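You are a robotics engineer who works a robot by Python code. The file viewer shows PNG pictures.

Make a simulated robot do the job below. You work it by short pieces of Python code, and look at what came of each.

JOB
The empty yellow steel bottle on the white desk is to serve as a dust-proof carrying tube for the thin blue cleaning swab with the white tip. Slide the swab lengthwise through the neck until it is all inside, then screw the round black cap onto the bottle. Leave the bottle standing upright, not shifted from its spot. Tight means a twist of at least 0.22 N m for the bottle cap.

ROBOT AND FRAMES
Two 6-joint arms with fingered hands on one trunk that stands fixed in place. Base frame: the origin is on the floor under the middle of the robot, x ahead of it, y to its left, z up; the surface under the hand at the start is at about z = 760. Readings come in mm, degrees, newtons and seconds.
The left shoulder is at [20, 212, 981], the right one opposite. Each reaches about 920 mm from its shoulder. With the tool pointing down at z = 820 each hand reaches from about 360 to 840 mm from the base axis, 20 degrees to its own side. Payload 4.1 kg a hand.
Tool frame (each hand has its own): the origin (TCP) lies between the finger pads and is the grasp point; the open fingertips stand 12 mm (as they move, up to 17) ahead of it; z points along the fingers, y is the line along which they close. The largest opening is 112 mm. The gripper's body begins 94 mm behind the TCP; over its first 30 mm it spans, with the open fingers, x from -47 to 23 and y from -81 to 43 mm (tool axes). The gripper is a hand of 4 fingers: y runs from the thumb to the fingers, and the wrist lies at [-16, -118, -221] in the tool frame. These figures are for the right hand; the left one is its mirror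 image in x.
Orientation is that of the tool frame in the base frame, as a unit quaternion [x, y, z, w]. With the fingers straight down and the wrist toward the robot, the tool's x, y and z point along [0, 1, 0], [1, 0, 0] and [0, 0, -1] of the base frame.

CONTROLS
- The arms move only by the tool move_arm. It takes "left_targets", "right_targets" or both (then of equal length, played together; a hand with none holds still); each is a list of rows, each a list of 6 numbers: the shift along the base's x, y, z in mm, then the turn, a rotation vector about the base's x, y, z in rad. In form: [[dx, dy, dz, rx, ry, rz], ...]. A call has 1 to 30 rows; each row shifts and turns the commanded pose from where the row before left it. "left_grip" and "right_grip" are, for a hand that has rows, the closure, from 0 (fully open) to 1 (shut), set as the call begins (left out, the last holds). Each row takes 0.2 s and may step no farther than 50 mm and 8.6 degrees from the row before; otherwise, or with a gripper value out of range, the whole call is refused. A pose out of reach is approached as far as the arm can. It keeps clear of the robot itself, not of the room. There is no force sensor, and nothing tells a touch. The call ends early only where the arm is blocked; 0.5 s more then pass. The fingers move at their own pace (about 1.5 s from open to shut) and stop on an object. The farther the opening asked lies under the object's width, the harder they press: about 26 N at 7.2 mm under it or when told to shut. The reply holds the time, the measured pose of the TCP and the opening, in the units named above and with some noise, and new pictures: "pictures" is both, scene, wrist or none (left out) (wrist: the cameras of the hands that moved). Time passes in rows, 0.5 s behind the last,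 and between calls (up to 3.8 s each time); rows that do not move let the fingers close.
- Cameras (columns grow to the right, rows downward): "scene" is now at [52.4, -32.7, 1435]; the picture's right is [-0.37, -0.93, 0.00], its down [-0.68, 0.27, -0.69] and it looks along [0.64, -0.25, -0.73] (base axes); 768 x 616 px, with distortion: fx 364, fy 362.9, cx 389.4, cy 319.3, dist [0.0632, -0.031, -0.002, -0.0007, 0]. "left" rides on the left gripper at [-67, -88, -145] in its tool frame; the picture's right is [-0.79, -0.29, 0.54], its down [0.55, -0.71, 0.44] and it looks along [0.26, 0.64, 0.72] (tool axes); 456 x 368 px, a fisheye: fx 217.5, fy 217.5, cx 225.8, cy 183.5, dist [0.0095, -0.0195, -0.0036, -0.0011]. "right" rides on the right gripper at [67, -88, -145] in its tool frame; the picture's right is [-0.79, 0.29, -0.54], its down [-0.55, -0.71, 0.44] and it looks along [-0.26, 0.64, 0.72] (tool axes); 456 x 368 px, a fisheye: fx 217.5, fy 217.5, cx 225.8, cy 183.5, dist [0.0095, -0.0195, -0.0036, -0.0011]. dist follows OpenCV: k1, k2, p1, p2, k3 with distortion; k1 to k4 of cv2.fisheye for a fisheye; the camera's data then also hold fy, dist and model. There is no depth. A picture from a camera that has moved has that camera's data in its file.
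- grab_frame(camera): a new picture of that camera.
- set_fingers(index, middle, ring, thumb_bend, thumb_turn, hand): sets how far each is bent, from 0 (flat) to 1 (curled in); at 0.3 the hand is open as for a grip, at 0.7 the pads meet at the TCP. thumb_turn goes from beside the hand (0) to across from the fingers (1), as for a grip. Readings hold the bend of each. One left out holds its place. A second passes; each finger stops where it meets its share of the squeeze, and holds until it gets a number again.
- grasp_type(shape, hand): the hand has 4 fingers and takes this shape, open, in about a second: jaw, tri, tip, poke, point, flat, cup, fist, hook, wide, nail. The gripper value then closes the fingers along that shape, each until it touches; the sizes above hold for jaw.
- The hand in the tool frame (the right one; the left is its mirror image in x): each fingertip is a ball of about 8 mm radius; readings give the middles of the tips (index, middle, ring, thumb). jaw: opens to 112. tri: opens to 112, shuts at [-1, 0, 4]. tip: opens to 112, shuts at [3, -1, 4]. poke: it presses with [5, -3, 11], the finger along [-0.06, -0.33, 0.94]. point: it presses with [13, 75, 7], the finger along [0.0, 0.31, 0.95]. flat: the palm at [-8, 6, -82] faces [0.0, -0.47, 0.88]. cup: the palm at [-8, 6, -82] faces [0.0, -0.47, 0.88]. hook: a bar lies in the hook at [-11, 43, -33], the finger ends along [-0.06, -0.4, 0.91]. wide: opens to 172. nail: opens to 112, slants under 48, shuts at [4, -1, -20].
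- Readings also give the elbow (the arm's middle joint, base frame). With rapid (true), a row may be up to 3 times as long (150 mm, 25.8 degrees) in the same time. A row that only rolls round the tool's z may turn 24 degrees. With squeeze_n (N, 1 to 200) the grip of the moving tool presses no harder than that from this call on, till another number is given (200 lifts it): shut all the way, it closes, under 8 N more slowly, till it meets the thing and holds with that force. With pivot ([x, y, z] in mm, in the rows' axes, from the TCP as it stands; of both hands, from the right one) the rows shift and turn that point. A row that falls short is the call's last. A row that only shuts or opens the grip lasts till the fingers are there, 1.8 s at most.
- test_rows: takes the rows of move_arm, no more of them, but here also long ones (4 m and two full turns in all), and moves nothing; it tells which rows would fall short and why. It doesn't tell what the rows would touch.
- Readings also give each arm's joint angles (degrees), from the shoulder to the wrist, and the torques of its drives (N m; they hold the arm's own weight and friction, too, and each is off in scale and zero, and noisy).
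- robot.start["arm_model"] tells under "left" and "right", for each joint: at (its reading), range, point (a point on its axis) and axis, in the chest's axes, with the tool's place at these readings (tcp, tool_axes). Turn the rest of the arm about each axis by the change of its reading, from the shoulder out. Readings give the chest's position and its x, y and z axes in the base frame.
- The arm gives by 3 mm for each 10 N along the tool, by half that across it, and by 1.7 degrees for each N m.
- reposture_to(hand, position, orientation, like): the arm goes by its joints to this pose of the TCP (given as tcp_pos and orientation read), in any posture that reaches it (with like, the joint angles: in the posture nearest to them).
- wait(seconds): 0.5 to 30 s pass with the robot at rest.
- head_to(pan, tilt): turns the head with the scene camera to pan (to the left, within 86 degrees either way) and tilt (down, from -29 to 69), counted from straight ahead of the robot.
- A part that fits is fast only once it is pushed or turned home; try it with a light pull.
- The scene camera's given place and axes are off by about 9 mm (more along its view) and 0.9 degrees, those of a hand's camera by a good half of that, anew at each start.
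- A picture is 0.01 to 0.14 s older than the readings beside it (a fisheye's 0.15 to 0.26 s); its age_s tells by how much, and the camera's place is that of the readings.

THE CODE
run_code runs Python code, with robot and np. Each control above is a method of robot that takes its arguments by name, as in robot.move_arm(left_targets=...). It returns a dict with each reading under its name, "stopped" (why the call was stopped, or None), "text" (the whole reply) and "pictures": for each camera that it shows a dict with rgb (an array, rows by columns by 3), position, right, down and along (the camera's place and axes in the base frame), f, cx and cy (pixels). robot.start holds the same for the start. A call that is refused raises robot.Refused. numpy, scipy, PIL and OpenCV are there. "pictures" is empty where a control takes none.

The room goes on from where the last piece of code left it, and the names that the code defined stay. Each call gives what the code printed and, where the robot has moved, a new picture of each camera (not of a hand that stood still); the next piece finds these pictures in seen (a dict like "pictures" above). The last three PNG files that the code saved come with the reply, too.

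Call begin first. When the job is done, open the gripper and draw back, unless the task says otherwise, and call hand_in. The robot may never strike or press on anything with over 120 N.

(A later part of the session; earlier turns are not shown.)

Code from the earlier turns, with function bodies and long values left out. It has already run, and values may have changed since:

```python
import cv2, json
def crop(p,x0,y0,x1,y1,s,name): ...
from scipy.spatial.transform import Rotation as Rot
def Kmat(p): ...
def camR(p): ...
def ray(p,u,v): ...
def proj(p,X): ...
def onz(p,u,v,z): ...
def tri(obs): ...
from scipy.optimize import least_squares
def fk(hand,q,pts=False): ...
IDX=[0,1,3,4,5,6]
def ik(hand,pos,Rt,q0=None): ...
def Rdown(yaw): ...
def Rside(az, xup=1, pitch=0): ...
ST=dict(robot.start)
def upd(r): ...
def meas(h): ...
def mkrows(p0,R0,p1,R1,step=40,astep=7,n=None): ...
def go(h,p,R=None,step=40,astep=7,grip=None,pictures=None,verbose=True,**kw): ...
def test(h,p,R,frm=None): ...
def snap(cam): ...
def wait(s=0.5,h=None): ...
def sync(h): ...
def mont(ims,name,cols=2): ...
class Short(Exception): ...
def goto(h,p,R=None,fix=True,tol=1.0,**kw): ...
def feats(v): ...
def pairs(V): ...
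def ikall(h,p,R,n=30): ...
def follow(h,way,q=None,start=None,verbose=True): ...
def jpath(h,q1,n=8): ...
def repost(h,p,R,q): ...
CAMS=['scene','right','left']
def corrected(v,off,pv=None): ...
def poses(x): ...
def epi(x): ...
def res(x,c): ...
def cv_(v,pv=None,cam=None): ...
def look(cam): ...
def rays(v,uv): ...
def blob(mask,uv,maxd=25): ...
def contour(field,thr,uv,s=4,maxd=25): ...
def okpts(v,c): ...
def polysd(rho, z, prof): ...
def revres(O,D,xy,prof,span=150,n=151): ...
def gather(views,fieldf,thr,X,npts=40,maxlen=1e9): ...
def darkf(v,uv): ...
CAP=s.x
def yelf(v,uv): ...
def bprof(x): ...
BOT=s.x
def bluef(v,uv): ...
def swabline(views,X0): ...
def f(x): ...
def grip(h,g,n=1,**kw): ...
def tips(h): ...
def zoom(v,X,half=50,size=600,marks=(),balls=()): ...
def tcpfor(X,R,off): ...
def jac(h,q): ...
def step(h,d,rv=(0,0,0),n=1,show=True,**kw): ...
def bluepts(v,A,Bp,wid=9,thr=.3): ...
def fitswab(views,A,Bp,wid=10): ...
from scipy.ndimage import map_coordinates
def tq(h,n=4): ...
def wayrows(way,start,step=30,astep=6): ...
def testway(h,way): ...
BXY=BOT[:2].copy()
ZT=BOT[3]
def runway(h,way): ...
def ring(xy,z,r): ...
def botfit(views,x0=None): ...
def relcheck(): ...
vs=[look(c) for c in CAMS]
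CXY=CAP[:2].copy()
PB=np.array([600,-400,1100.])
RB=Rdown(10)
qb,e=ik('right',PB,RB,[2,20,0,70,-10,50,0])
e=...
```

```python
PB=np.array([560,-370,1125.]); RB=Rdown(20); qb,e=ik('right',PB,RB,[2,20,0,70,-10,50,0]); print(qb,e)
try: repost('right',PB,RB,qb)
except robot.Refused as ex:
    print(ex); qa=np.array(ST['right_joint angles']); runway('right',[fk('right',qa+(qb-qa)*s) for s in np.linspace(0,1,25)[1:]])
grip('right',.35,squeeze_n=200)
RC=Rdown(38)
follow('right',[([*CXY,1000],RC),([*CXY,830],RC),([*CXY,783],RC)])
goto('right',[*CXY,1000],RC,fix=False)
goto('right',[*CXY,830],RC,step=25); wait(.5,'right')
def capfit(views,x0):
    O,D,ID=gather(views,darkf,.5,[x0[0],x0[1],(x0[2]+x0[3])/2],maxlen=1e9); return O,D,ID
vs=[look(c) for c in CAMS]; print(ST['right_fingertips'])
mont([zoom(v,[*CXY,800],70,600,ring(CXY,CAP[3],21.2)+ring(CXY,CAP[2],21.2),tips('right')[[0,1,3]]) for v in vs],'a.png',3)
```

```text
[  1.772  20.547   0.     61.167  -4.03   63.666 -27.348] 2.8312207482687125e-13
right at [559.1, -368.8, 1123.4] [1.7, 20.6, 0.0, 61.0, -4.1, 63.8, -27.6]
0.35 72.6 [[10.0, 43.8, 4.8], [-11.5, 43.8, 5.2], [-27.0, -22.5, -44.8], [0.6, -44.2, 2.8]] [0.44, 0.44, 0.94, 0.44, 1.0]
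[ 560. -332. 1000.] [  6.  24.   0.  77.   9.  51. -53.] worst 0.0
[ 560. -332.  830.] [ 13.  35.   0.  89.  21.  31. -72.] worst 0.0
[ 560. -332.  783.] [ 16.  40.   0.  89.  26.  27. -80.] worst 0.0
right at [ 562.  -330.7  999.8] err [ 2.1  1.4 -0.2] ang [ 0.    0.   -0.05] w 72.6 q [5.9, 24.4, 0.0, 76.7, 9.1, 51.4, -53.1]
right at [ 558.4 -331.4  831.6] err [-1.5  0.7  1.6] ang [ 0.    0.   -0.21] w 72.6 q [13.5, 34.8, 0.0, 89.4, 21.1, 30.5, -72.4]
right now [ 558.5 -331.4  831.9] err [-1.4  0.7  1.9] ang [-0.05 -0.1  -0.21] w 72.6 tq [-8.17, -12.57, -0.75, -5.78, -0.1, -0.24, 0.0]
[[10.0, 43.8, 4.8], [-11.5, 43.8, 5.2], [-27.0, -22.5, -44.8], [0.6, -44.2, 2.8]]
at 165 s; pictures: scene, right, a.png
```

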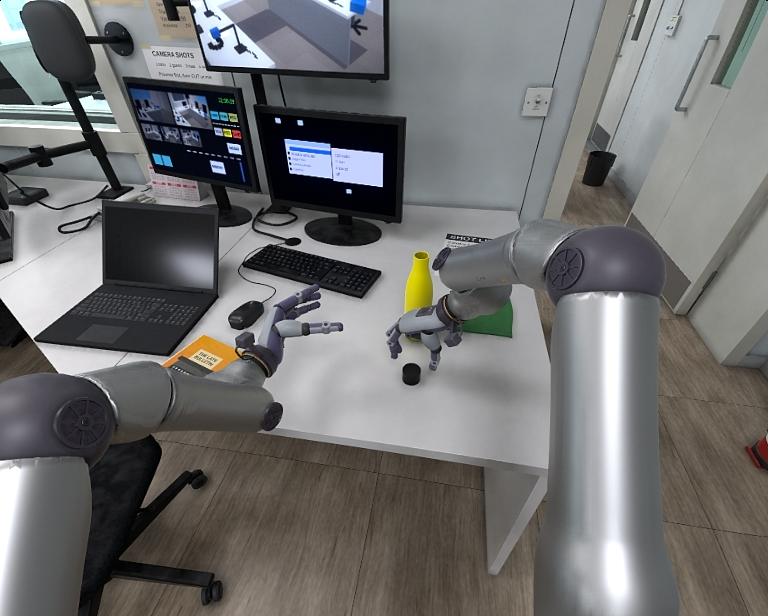

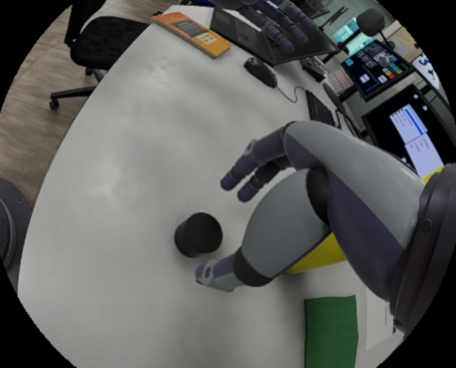

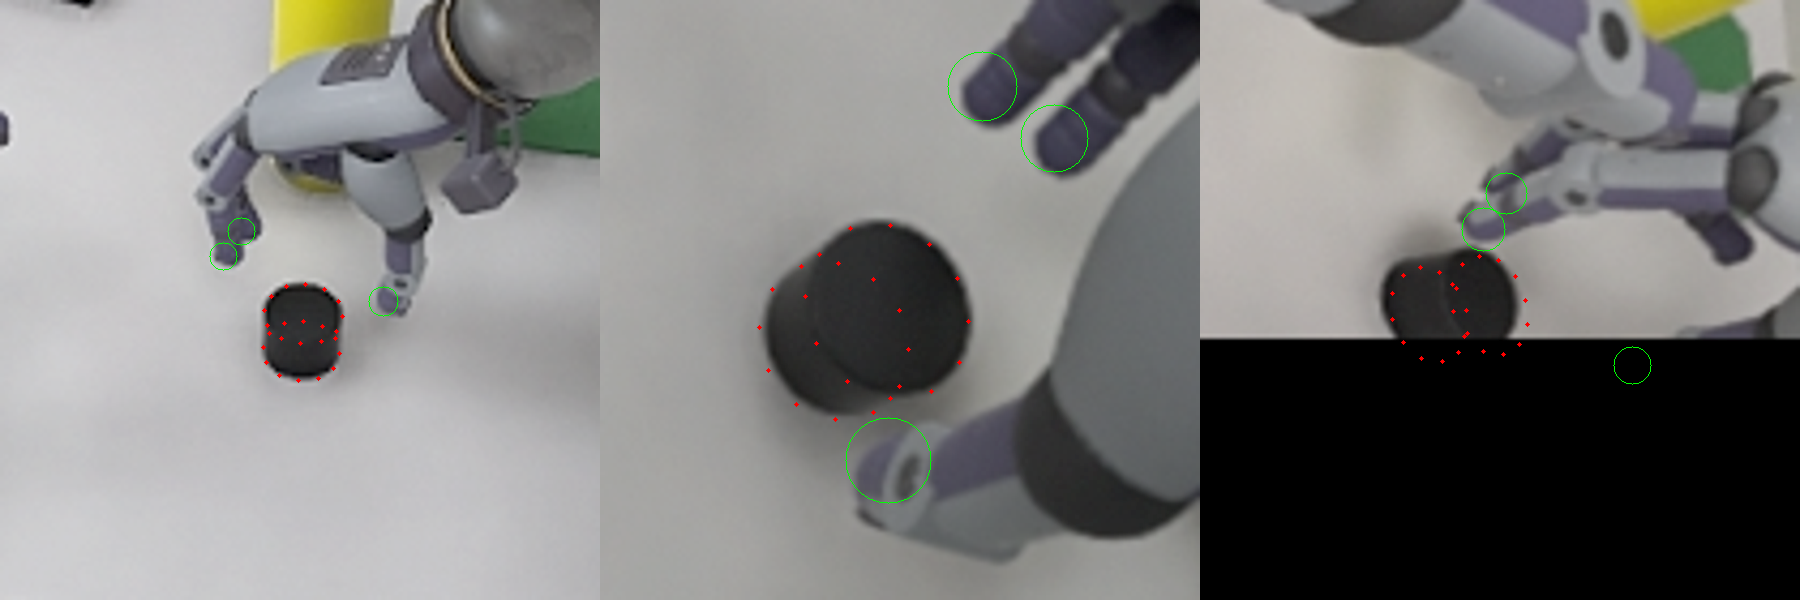

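```python
pg=tcpfor([*CXY,783],RC,np.array([-1.2,0,0]))
goto('right',pg,RC,step=8,tol=1.5); 
grip('right',.53,squeeze_n=14); wait(.4)
grip('right',1,squeeze_n=14); wait(1,'right'); print(ST['right_fingertips'],meas('right')[0])
vs=[look(c) for c in CAMS]
mont([zoom(v,[*CXY,785],50,600,ring(CXY,CAP[3],21.2)+ring(CXY,CAP[2],21.2),tips('right')[[0,1,3]]) for v in vs],'a.png',3)
VG=vs; PG=meas('right')
```

```text
right at [ 559.6 -330.4  783.6] err [0.5 0.8 0.6] ang [-0.05  0.15  0.41] w 72.6 q [15.5, 39.9, 0.0, 89.2, 26.3, 27.1, -80.0]
0.53 51.7 [[9.7, 33.7, 4.1], [-11.0, 34.2, 4.6], [-26.7, -21.0, -44.2], [-0.1, -35.2, 3.1]] [0.51, 0.51, 0.94, 0.52, 1.0]
Traceback (most recent call last):
  File "code52", line 4, in <module>
    grip('right',.53,squeeze_n=14); wait(.4)
                                    ~~~~^^^^
  File "code5", line 3, in wait
    r=upd(robot.wait(seconds=s))
          ~~~~~~~~~~^^^^^^^^^^^
Refused: 0.4 is not a number from 0.5 to 30
at 169 s; pictures: scene, right
```

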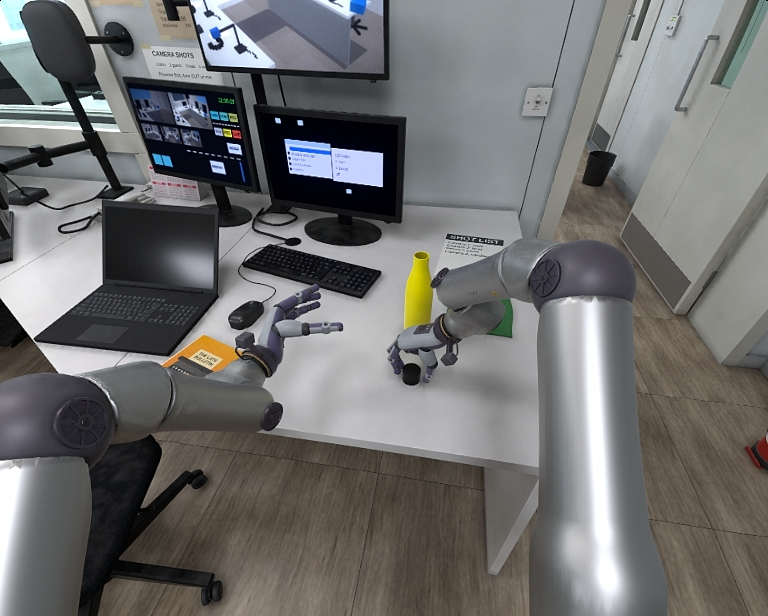

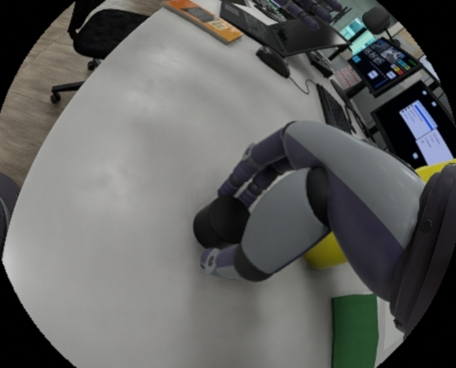

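```python
grip('right',1,squeeze_n=14); wait(1,'right'); print(ST['right_fingertips'],meas('right')[0])
vs=[look(c) for c in CAMS]
VG=vs; PG=meas('right'); T0=tips('right')
step('right',[0,0,30],n=4); wait(.5,'right'); print(ST['right_fingertips'])
vs2=[look(c) for c in CAMS]; dp=meas('right')[0]-PG[0]
mont([zoom(v,[*CXY,785],45,500,ring(CXY,CAP[3],21.2)+ring(CXY,CAP[2],21.2),T0[[0,1,3]]) for v in vs[:2]]+[zoom(v,np.r_[CXY,785]+dp,45,500,[m+dp for m in ring(CXY,CAP[3],21.2)+ring(CXY,CAP[2],21.2)],tips('right')[[0,1,3]]) for v in vs2[:2]],'a.png',2)
```

```text
1 36.2 [[7.9, 25.9, 3.9], [-10.8, 25.2, 4.4], [-26.9, -23.1, -52.9], [1.3, -27.6, 2.9]] [0.57, 0.58, 0.97, 0.56, 1.0]
right now [ 559.5 -330.5  783.8] err [0.4 0.7 0.8] ang [0.15 0.05 0.41] w 34.2 tq [-8.71, -13.05, -0.73, -5.3, -0.01, -0.06, -0.03]
[[8.5, 25.1, 3.8], [-11.6, 24.7, 4.0], [-27.3, -24.1, -63.2], [0.0, -27.5, 3.2]] [ 559.5 -330.5  783.8]
[561.2, -328.4, 813.3] cmd [ 559.1 -331.2  813. ] tq [-8.34, -12.74, -0.8, -5.76, -0.13, -0.12, 0.03] w 34.4 [[7.6, 24.7, 5.7], [0.6, -27.2, 2.7]]
right now [ 561.2 -328.6  812.8] err [ 2.1  2.6 -0.2] ang [-0.05  0.15  0.41] w 34.4 tq [-8.3, -12.75, -0.71, -5.79, -0.07, -0.2, -0.02]
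[[7.6, 24.7, 5.7], [-11.6, 24.7, 4.0], [-27.3, -24.1, -63.2], [0.6, -27.2, 2.7]]
at 173 s; pictures: scene, right, a.png
```

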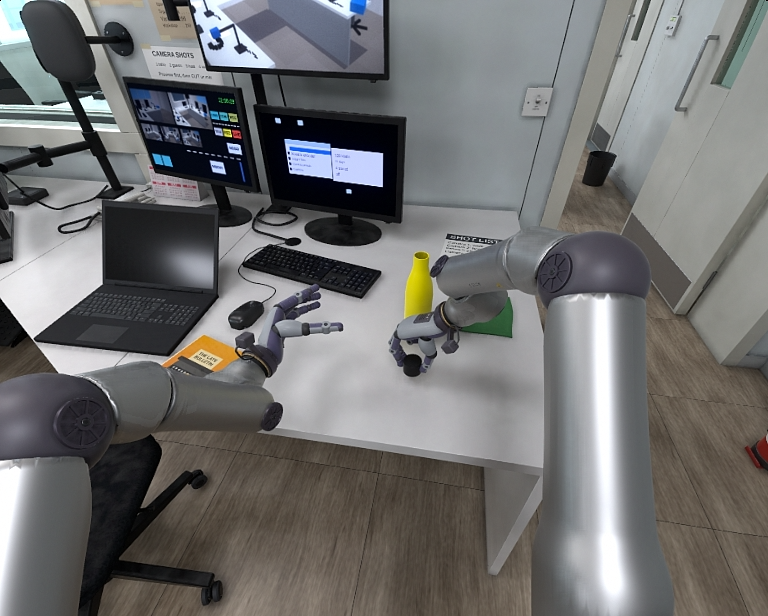

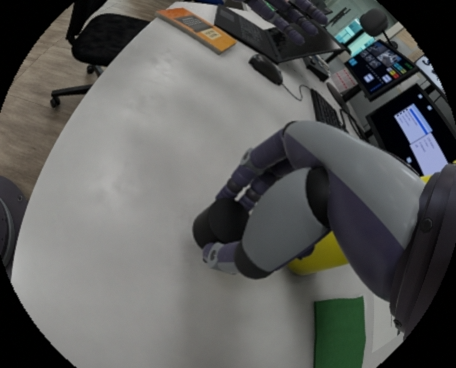

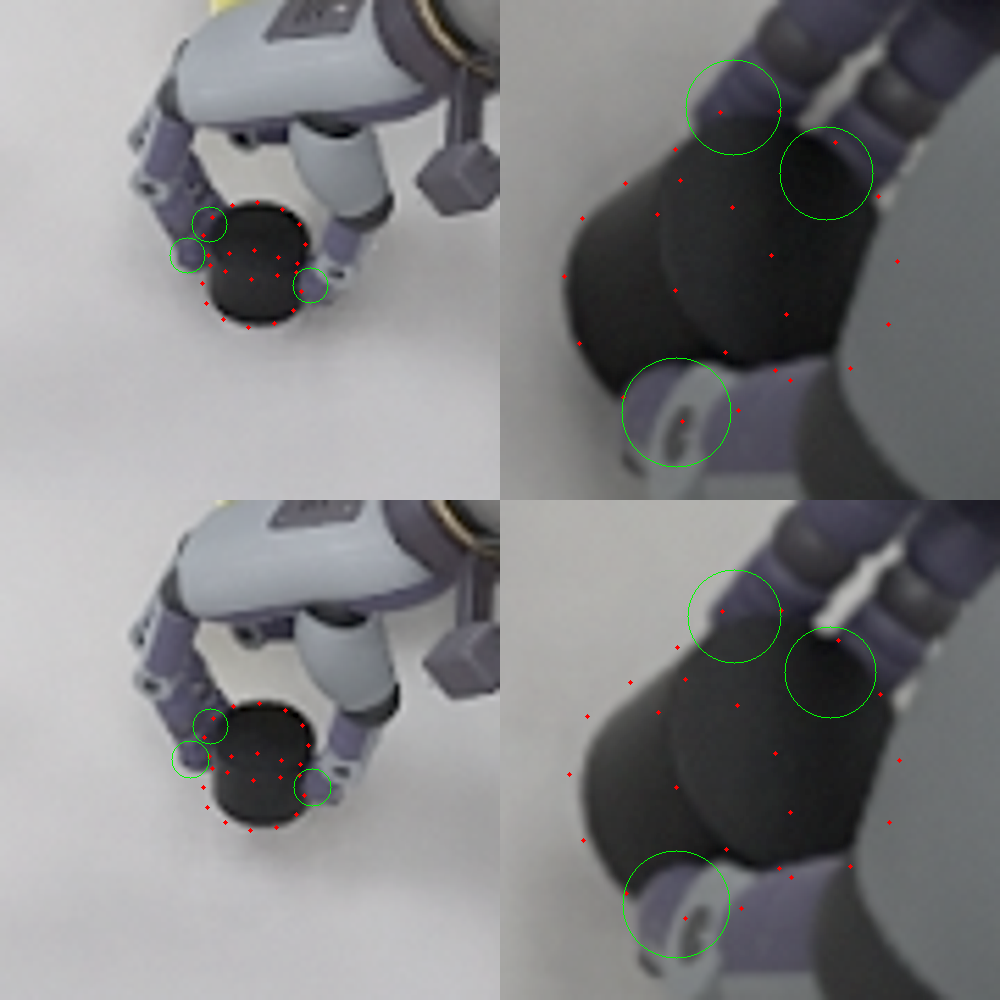

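```python
RT=Rdown(-5)
follow('right',[([*CXY,1070],Rdown(20)),([*BXY,1062],Rdown(-10)),([*BXY,1045],RT),([*BXY,1012],RT)])
goto('right',[*CXY,1070],Rdown(20),step=25,fix=False)
goto('right',[*BXY,1060],Rdown(-10),step=15,fix=False)
goto('right',[*BXY,1050],Rdown(-10),step=5,tol=1.5); wait(.5,'right'); print(ST['right_fingertips'])
vs=[look(c) for c in CAMS]
p,R=meas('right'); cb=p+R@[-1,0,22]
mont([zoom(v,[*BXY,1020],45,600,ring(cb[:2],cb[2],21.2)+ring(BXY,ZT,17),tips('right')[[0,1,3]]) for v in vs],'a.png',3)
mont([cv2.resize(v['rgb'][170:290,170:290],None,fx=5,fy=5,interpolation=cv2.INTER_CUBIC) for v in (VG[1],vs2[1],vs[1])],'b.png',3)
```

```text
[ 560. -332. 1070.] [ -0.  18.   0.  79.  -6.  49. -23.] worst 0.0
[ 691. -412. 1062.] [  2.  46.   0.  32. -23.  63.   4.] worst 0.0
[ 691. -412. 1045.] [  4.  45.   0.  36. -19.  60.  -2.] worst 0.0
[ 691. -412. 1012.] [  5.  42.   0.  48. -20.  51.   0.] worst 0.0
right at [ 560.3 -334.6 1068.5] err [ 0.4 -2.5 -1.5] ang [-0.04 -0.25  0.11] w 34.4 q [-0.1, 18.0, 0.0, 78.8, -6.0, 48.5, -23.7]
right at [ 690.7 -411.3 1061.2] err [-0.1  0.5  1.2] ang [ 0.56 -0.13 -0.14] w 34.4 q [2.4, 45.5, 0.0, 32.9, -22.5, 63.1, 4.4]
right at [ 690.4 -411.  1047. ] err [-0.4  0.8 -3. ] ang [-0.5  -0.12 -0.14] w 35.1 q [2.6, 43.1, 0.0, 41.3, -24.8, 57.4, 6.7]
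right now [ 690.3 -410.9 1047.3] err [-0.5  0.9 -2.7] ang [-0.59 -0.19 -0.14] w 35.1 tq [-9.78, -14.34, -0.71, -7.06, -1.11, -1.28, -0.01]
[[7.5, 24.7, 3.3], [-11.6, 24.7, 4.0], [-27.3, -24.1, -63.2], [-1.0, -27.5, 2.9]]
at 180 s; pictures: scene, right, a.png, b.png
```

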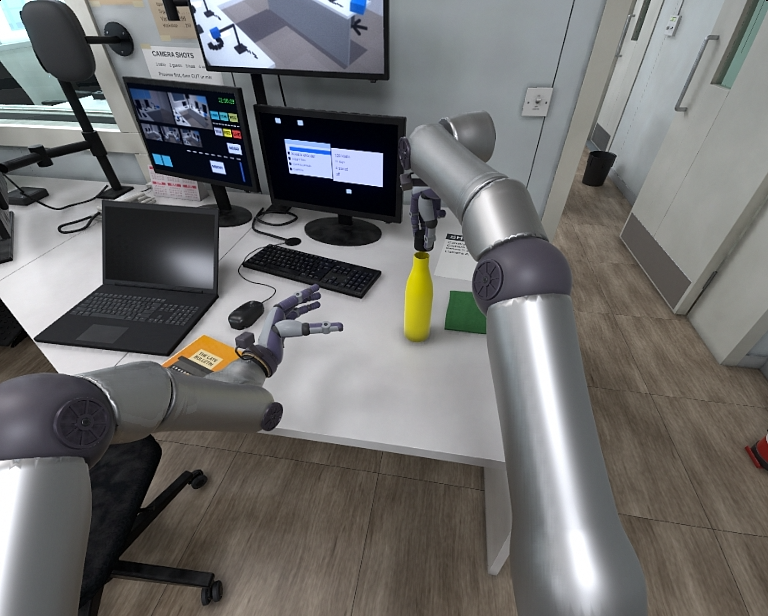

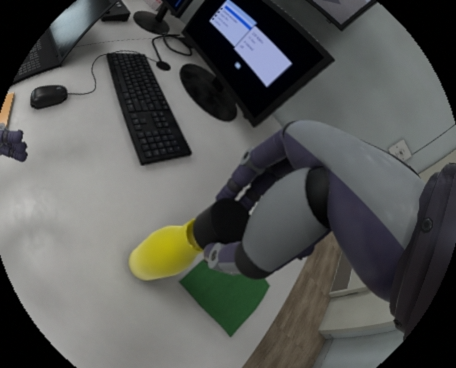

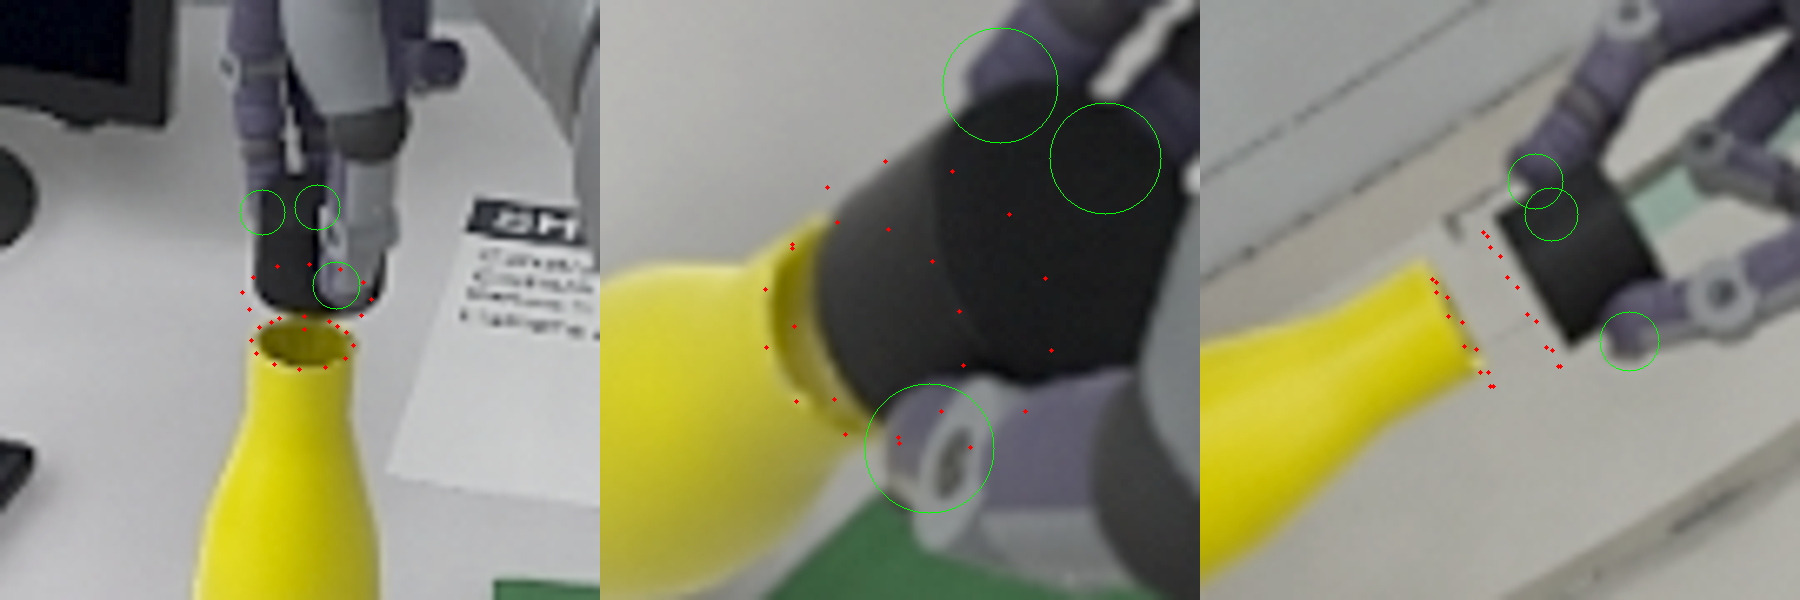

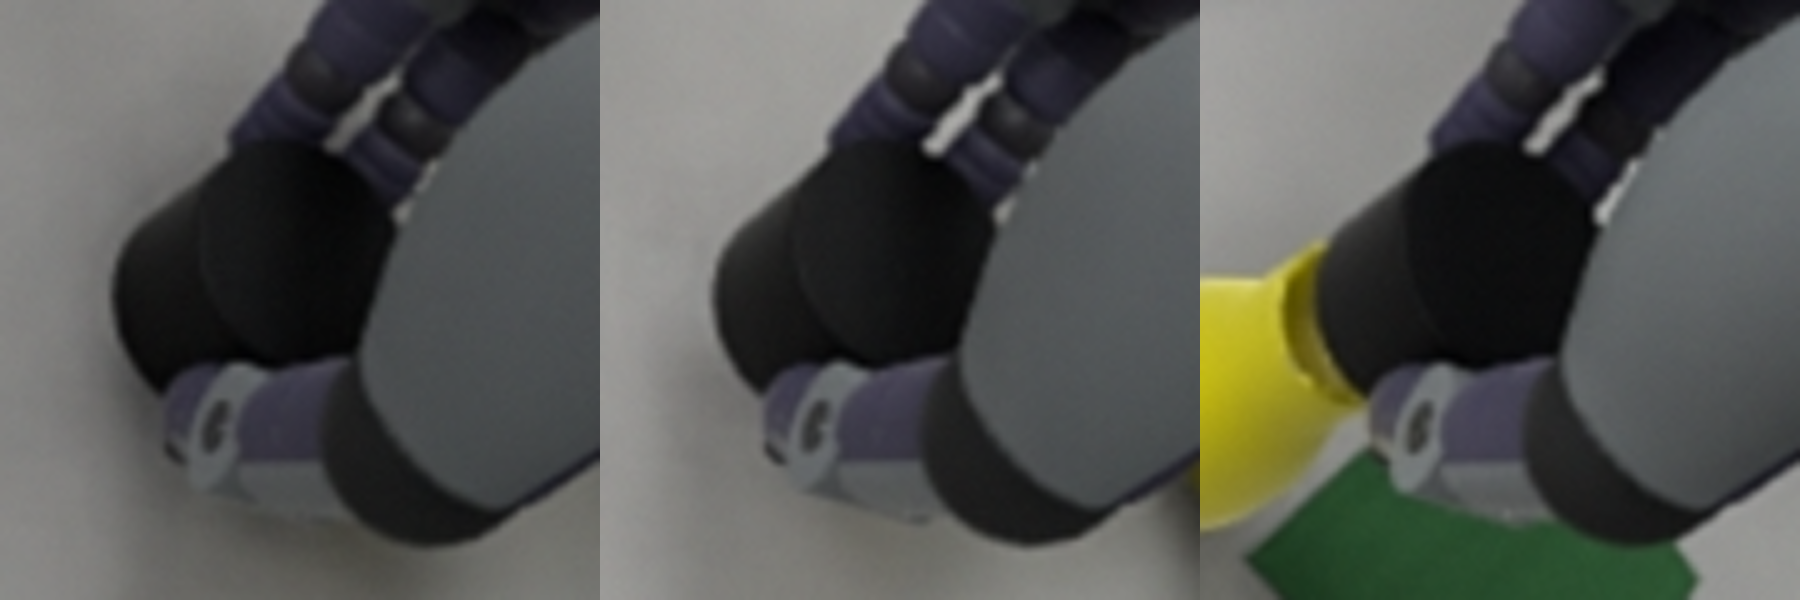

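```python
CR,CHt=21.2,30.7
def sil_pts(v,c,u,rad,h,n=72):
    # outline samples (3D) of a cylinder: bottom centre c, axis u
    e1=np.cross(u,[1,0,0]);e1/=np.linalg.norm(e1);e2=np.cross(u,e1); t=np.linspace(0,2*np.pi,n,endpoint=False)
    rr=np.outer(np.cos(t),e1)+np.outer(np.sin(t),e2); P=np.vstack([c+rad*rr,c+h*u+rad*rr]); uv=proj(v,P).astype(np.float32)
    hull=cv2.convexHull(uv)[:,0,:].astype(float); out=[];nn=[]; cen=hull.mean(0)
    L=np.r_[0,np.cumsum(np.linalg.norm(np.roll(hull,-1,0)-hull,axis=1))]; H=np.vstack([hull,hull[:1]])
    for s in np.linspace(0,L[-1],90,endpoint=False):
        i=min(np.searchsorted(L,s,'right')-1,len(hull)-1); dd=H[i+1]-H[i]; nrm=np.array([-dd[1],dd[0]])/np.linalg.norm(dd); pt=H[i]+dd*(s-L[i])/(L[i+1]-L[i])
        out.append(pt); nn.append(nrm if nrm@(pt-cen)>0 else -nrm)
    return np.array(out),np.array(nn)
def edges(img,P,Nn,rng,valid):
    out=[]; s=np.arange(-rng-2,rng+2.01,.25)
    for p,n in zip(P,Nn):
        xy=p+s[:,None]*n; pr=np.stack([map_coordinates(img[...,k].astype(float),xy[:,::-1].T,order=1) for k in range(3)],1)
        best=None
        for i in range(8,len(s)-8):
            sc=valid(pr[i-8],pr[i+8])
            if sc>0:
                dv=pr[i+8]-pr[i-8]; g=(pr[i+2]-pr[i-2])@dv/np.linalg.norm(dv)
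                if best is None or g>best[0]: best=(g,i)
        if best is None or best[0]<12: continue
        i=best[1]; dv=pr[i+8]-pr[i-8]; w=(pr[i-8:i+9]-pr[i-8])@dv/(dv@dv); k=np.argmax(w>=.5)
        if k==0: continue
        out.append(p+n*(s[i-8+k-1]+.25*(.5-w[k-1])/(w[k]-w[k-1])))
    return np.array(out).reshape(-1,2)
isyel=lambda c:(min(c[0],c[1])-c[2])>.42*(c[:2].mean()+20)
vcap=lambda a,b: a.max()<75 and a[2]-a[1]<9 and b.mean()>95 and b[2]-b[1]<12 and b.mean()-a.mean()>55
vbot=lambda a,b: isyel(a) and not isyel(b) and b.mean()>85 and abs(b[0]-b[2])<30
def cylres(O,D,c,u,rad,h):
    tc=((c+u*h/2-O)*D).sum(1); T=tc[:,None]+np.linspace(-30,30,241)[None]; X=O[:,None]+T[...,None]*D[:,None]-c
    z=X@u; rho=np.linalg.norm(X-z[...,None]*u,axis=2); a=rho-rad; b=np.abs(z-h/2)-h/2
    return (np.minimum(np.maximum(a,b),0)+np.hypot(np.maximum(a,0),np.maximum(b,0))).min(1)/tc*300
def botedges(v):
    c=contour(yelf(v,None),.36,proj(v,[*BXY,960])[0],maxd=10)
    if c is None: return np.zeros((0,2))
    c=c[::6]; t=np.roll(c,-2,0)-np.roll(c,2,0); t/=np.linalg.norm(t,axis=1,keepdims=True)+1e-9; n=np.c_[-t[:,1],t[:,0]]
    if ((c-c.mean(0))*n).sum()<0: n=-n
    e=edges(v['rgb'],c,n,1.5,vbot)
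    if len(e)==0: return e
    D=rays(v,e); O=np.tile(v['position'],(len(e),1)); r0=revres(O,D,BXY,bprof(BOT))
    return e[np.abs(r0)<8]
def shifted(v,x):
    w=dict(v); R=camR(v); los=np.r_[BXY,ZT]-v['position']; los/=np.linalg.norm(los); lat=np.cross(los,[0,0,1]); lat/=np.linalg.norm(lat); up=np.cross(lat,los)
    R=Rot.from_rotvec(los*np.radians(x[2])).as_matrix()@R
    w.update(position=v['position']-x[0]*lat-x[1]*up+x[3]*los,right=R[:,0],down=R[:,1],along=R[:,2]); return w
def capmeas(views,c0,show=True):
    EB=[botedges(v) for v in views]; sh=[]
    sg=np.array([6,6,.5,4])
    def bres(v,e,x):
        if len(e)==0: return np.zeros(0)
        w=shifted(v,x); return revres(np.tile(w['position'],(len(e),1)),rays(w,e),BXY,bprof(BOT))*v['f']/300
    for v,e in zip(views,EB):
        s=least_squares(lambda x:np.r_[bres(v,e,x),.5*x/sg],np.zeros(4),loss='soft_l1',f_scale=.3,max_nfev=15); sh.append(s.x)
    W=[shifted(v,x) for v,x in zip(views,sh)]
    x=np.r_[c0,0,0,CR]; U=lambda x:np.array([np.radians(x[3]),np.radians(x[4]),1])/np.linalg.norm([np.radians(x[3]),np.radians(x[4]),1])
    for rng in(5,2.5,1.5):
        EC=[edges(w['rgb'],*sil_pts(w,x[:3],U(x),x[5],CHt),rng*(1.5 if w['cam']=='right' else 1),vcap) for w in W]
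        OD=[(np.tile(w['position'],(len(e),1)),rays(w,e),w['f']/300*(.5 if w['cam']=='right' else 1)) for w,e in zip(W,EC) if len(e)]
        s=least_squares(lambda x:np.r_[np.concatenate([cylres(O,D,x[:3],U(x),x[5],CHt)*k for O,D,k in OD]),x[3:5]*.1,(x[5]-CR)*.5],x,loss='cauchy',f_scale=.3,diff_step=None); x=s.x
    print('view shifts',[(v['cam'],s_.round(1).tolist()) for v,s_ in zip(views,sh)])
    print('cap bottom rel. mouth',(x[:3]-np.r_[BXY,ZT]).round(2),'tilt(deg, top leans to x,y)',x[3:5].round(2),'r',x[5].round(2),'n',[len(e) for e in EC],'med',np.median(abs(s.fun)).round(2))
    if show:
        ims=[]
        for w,e,eb in zip(W,EC,EB):
            half=45; uv=proj(w,[*BXY,1020])[0]; o=np.array([int(uv[0])-half,int(uv[1])-half]); im=zoom(w,[*BXY,1020],half,450,ring(BXY,ZT,17))
            for q in e: cv2.circle(im,tuple(((q-o+.5)*5).astype(int).tolist()),2,(0,255,0),-1)
            for q in eb: cv2.circle(im,tuple(((q-o+.5)*5).astype(int).tolist()),1,(0,0,255),-1)
            for q in sil_pts(w,x[:3],U(x),x[5],CHt)[0]: cv2.circle(im,tuple(((q-o+.5)*5).astype(int).tolist()),1,(255,0,255),-1)
            ims.append(im)
        mont(ims,'a.png',min(len(ims),4))
    return x
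follow('left',[([740,-225,955],Rside(-95,-1))])
goto('left',[740,-225,955],Rside(-95,-1),step=20,fix=False); wait(.5)
vs=vs+[look('left')]
xc=capmeas(vs,cb+[0,-2,3])
```

```text
[ 740 -225  955] [-18.  84.   0.  48. -65. -41. 124.] worst 0.0
left at [ 739.1 -224.3  954.5] err [-0.9  0.7 -0.5] ang [ 0.22 -0.12 -0.04] w 112.1 q [-18.4, 83.4, 0.0, 48.1, -64.6, -40.7, 123.9]
view shifts [('scene', [0.7, -0.9, 0.2, 5.9]), ('right', [-0.9, 0.1, -0.2, 8.2]), ('left', [-5.8, -0.1, -0.2, 4.0]), ('left', [-2.4, -0.6, -0.2, 1.2])]
cap bottom rel. mouth [-2.71 -3.15 22.6 ] tilt(deg, top leans to x,y) [-0.25  1.6 ] r 20.99 n [50, 23, 58, 64] med 0.16
at 182 s; pictures: scene, left, a.png
```

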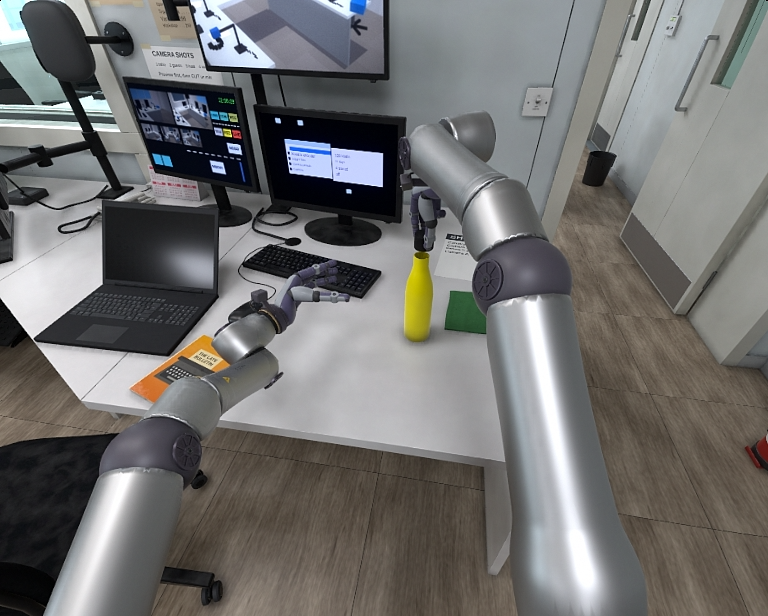

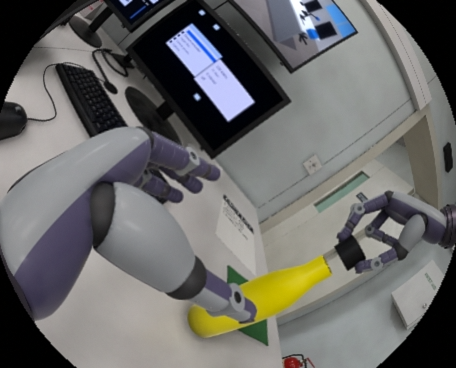

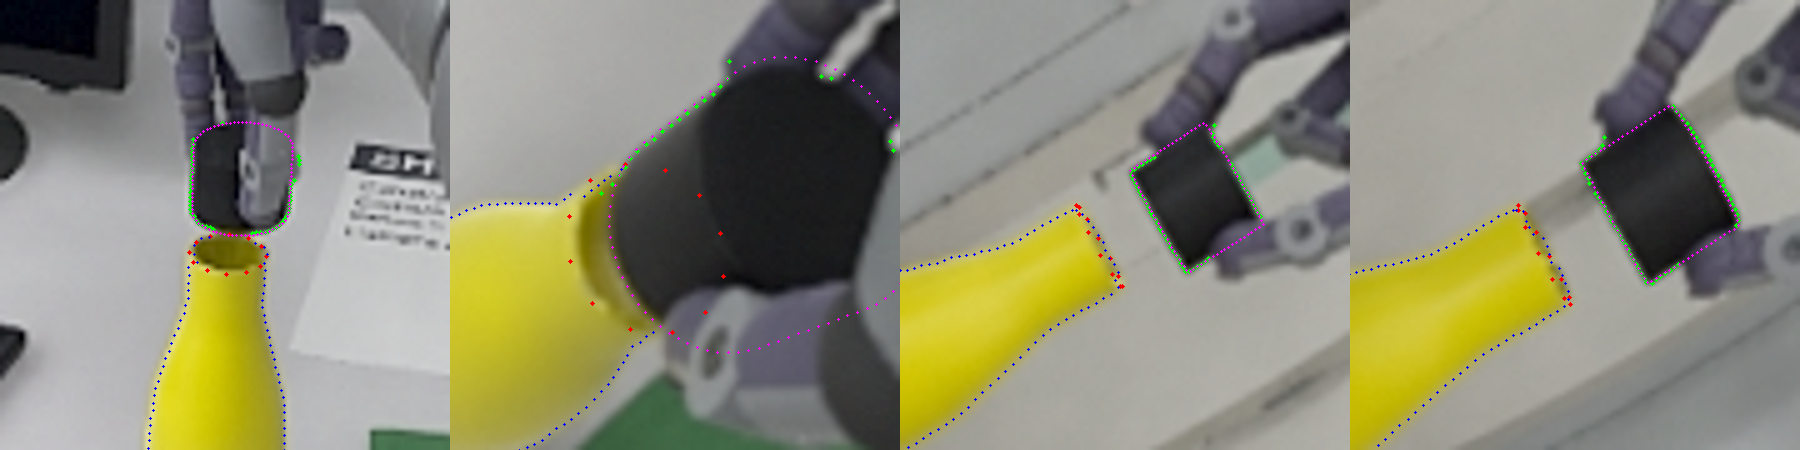

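```python
p,R=meas('right'); cap_t=(xc[:3]-p)@R; print(cap_t)
RT=Rot.from_rotvec(np.radians([1.1,0.2,0])).as_matrix()@R
goto('right',np.r_[BXY,ZT+6]-RT@cap_t,RT,step=4,tol=1.2); wait(.7,'right')
vs=[look(c) for c in CAMS]
p,R=meas('right'); xc=capmeas(vs,p+R@cap_t); print('pred',p+R@cap_t-np.r_[BXY,ZT])
```

```text
[-4.107 -1.612 17.371]
right at [ 693.7 -405.6 1031.1] err [0.6 2.6 0.3] ang [ 0.16  0.26 -0.25] w 35.0 q [3.1, 43.3, 0.0, 43.9, -24.1, 55.1, 8.0]
right now [ 693.6 -405.8 1031. ] err [0.5 2.4 0.2] ang [ 0.32  0.24 -0.25] w 34.8 tq [-9.89, -14.5, -0.85, -7.2, -1.1, -1.29, 0.0]
view shifts [('scene', [0.8, -1.7, 0.1, 3.1]), ('right', [-0.8, -0.8, 1.1, 8.6]), ('left', [-2.5, -2.3, -0.2, 5.7])]
cap bottom rel. mouth [-0.    2.55  6.4 ] tilt(deg, top leans to x,y) [ 0.63 -2.4 ] r 20.97 n [59, 35, 60] med 0.15
pred [0.436 2.491 6.225]
at 185 s; pictures: scene, right, a.png
```

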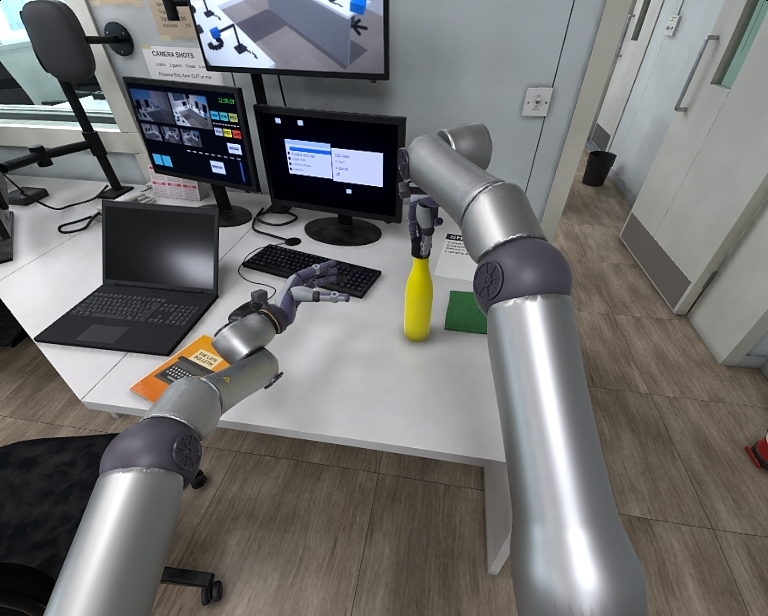

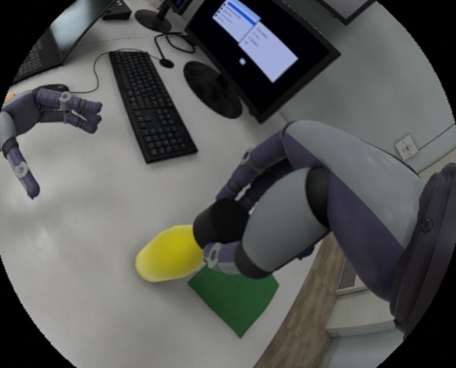

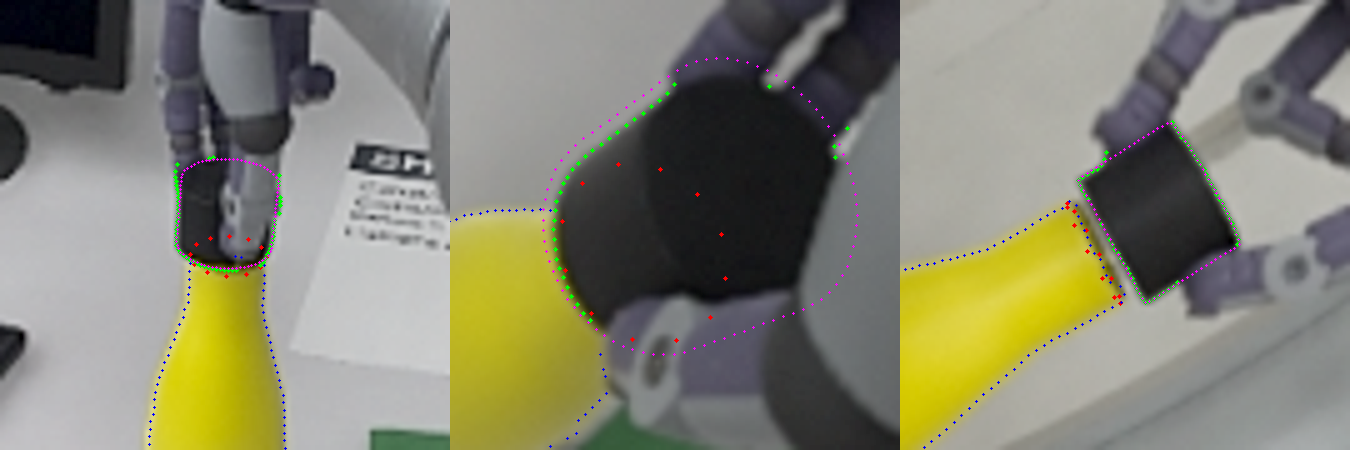

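```python
def capoff():
    p,R=meas('right'); return p+R@cap_t-np.r_[BXY,ZT]
def servo(z,RT,n=4,tol=.7,gain=.6):
    for k in range(n):
        p,R=meas('right'); e=np.array([0,0,z])-capoff(); rv=Rot.from_matrix(RT@R.T).as_rotvec()
        if np.abs(e).max()<tol and np.degrees(np.abs(rv[:2]).max())<.35: break
        if np.degrees(np.linalg.norm(rv))<.35: rv=np.zeros(3)
        e=e-np.cross(rv,R@cap_t)
        step('right',e*gain,rv*gain,n=2,show=False); print('off',capoff().round(1),'tilt',np.degrees(Rot.from_matrix(meas('right')[1]@RT.T).as_rotvec()).round(2))
RT=Rdown(-10); sync('right')
servo(3,RT,n=6)
vs=[look(c) for c in CAMS]
p,R=meas('right'); xc=capmeas(vs,p+R@cap_t); print('pred',capoff(),ST['right_joint torques'])
```

```text
off [-0.8 -2.2  4.3] tilt [ 0.07 -0.09 -0.55]
off [-0.3  0.3  4.6] tilt [-0.07  0.09  0.18]
off [0.5 0.1 2.4] tilt [-0.07  0.09  0.18]
view shifts [('scene', [0.8, -1.5, 0.1, 3.3]), ('right', [-1.2, -2.4, 0.9, 6.8]), ('left', [-2.4, -1.7, -0.3, 4.3])]
cap bottom rel. mouth [ 0.63 -0.24  3.19] tilt(deg, top leans to x,y) [-0.81  4.99] r 20.94 n [54, 34, 65] med 0.2
pred [0.523 0.092 2.375] [-9.36, -14.73, -0.78, -7.07, -1.22, -1.37, 0.06]
at 187 s; pictures: scene, right, a.png
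```

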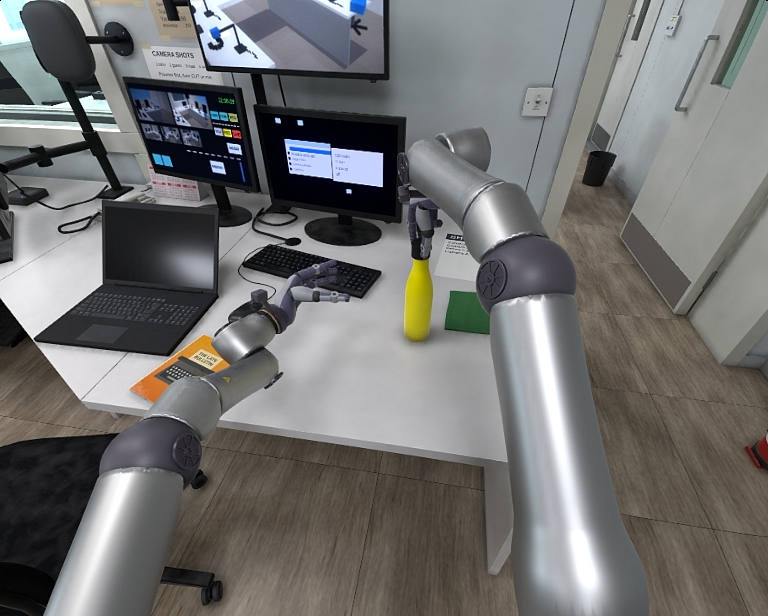

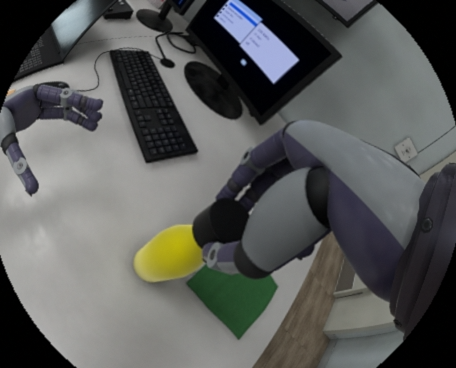

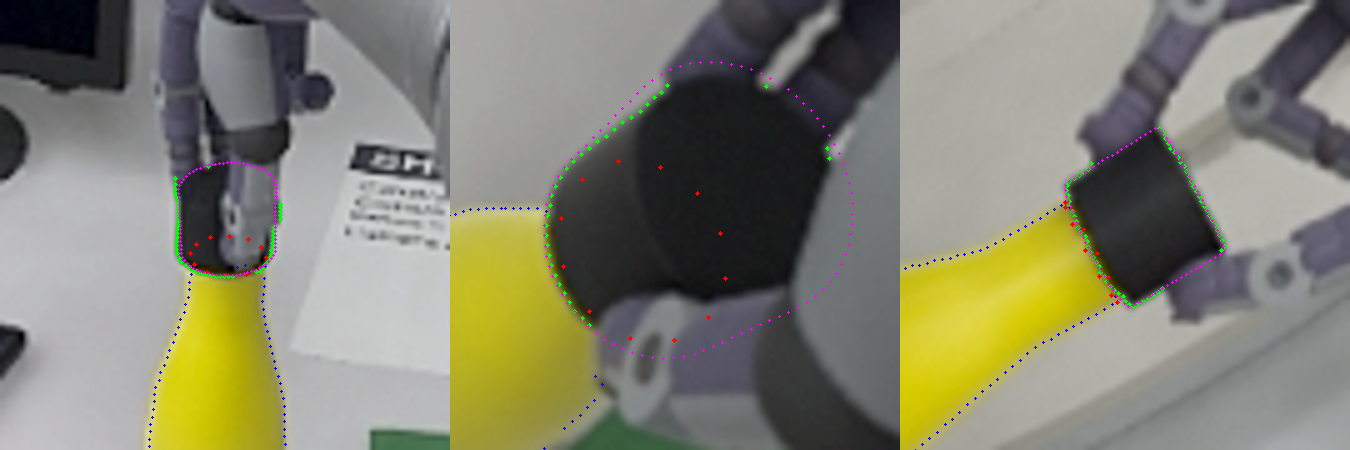

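```python
TQ0=tq('right',3); print(TQ0)
def wrench(h,T,T0):
    Jm=jac(h,ST[h+'_joint angles']); dT=(np.array(T)-T0)[IDX]; w=1/np.array([.2,.2,.15,.15,.06,.05])
    # force only (at the TCP), the force the arm exerts
    return np.linalg.lstsq(Jm[:3].T*w[:,None],dT*w,rcond=None)[0]
def botshift(v):
    e=botedges(v); sg=np.array([6,6,.5,4])
    def bres(x):
        w=shifted(v,x); return revres(np.tile(w['position'],(len(e),1)),rays(w,e),BXY,bprof(BOT))*v['f']/300
    return least_squares(lambda x:np.r_[bres(x),.5*x/sg],np.zeros(4),loss='soft_l1',f_scale=.3,max_nfev=15).x
for k in range(12):
    o=capoff(); r=step('right',[-.3*o[0],-.3*o[1],-2],show=False); F=wrench('right',r['right_joint torques'],TQ0)
    print('off',capoff().round(1),'F',F.round(1),r['right_grip_width'])
    if F[2]<-2.5: break
vs=[look(c) for c in CAMS]
p,R=meas('right'); xc=capmeas(vs,p+R@cap_t); print('pred',capoff())
mont([cv2.resize(v['rgb'][170:290,170:290],None,fx=5,fy=5,interpolation=cv2.INTER_CUBIC) for v in (VG[1],vs[1])],'b.png',2)
```

```text
[ -9.793 -14.2    -0.707  -7.09   -1.127  -1.283   0.003]
off [0.8 1.5 0.5] F [-0.8 -0.5 -1.2] 35.3
off [ 0.5  0.4 -0.5] F [-1.4 -0.8 -2.9] 35.4
view shifts [('scene', [1.8, -1.6, -0.1, 2.5]), ('right', [-1.5, -1.3, 1.2, 6.7]), ('left', [-2.4, -1.3, -0.2, 3.6])]
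cap bottom rel. mouth [ 0.66 -1.93 -0.3 ] tilt(deg, top leans to x,y) [0.26 5.61] r 20.98 n [55, 33, 62] med 0.14
pred [ 0.472  0.388 -0.53 ]
at 190 s; pictures: scene, a.png, b.png
```

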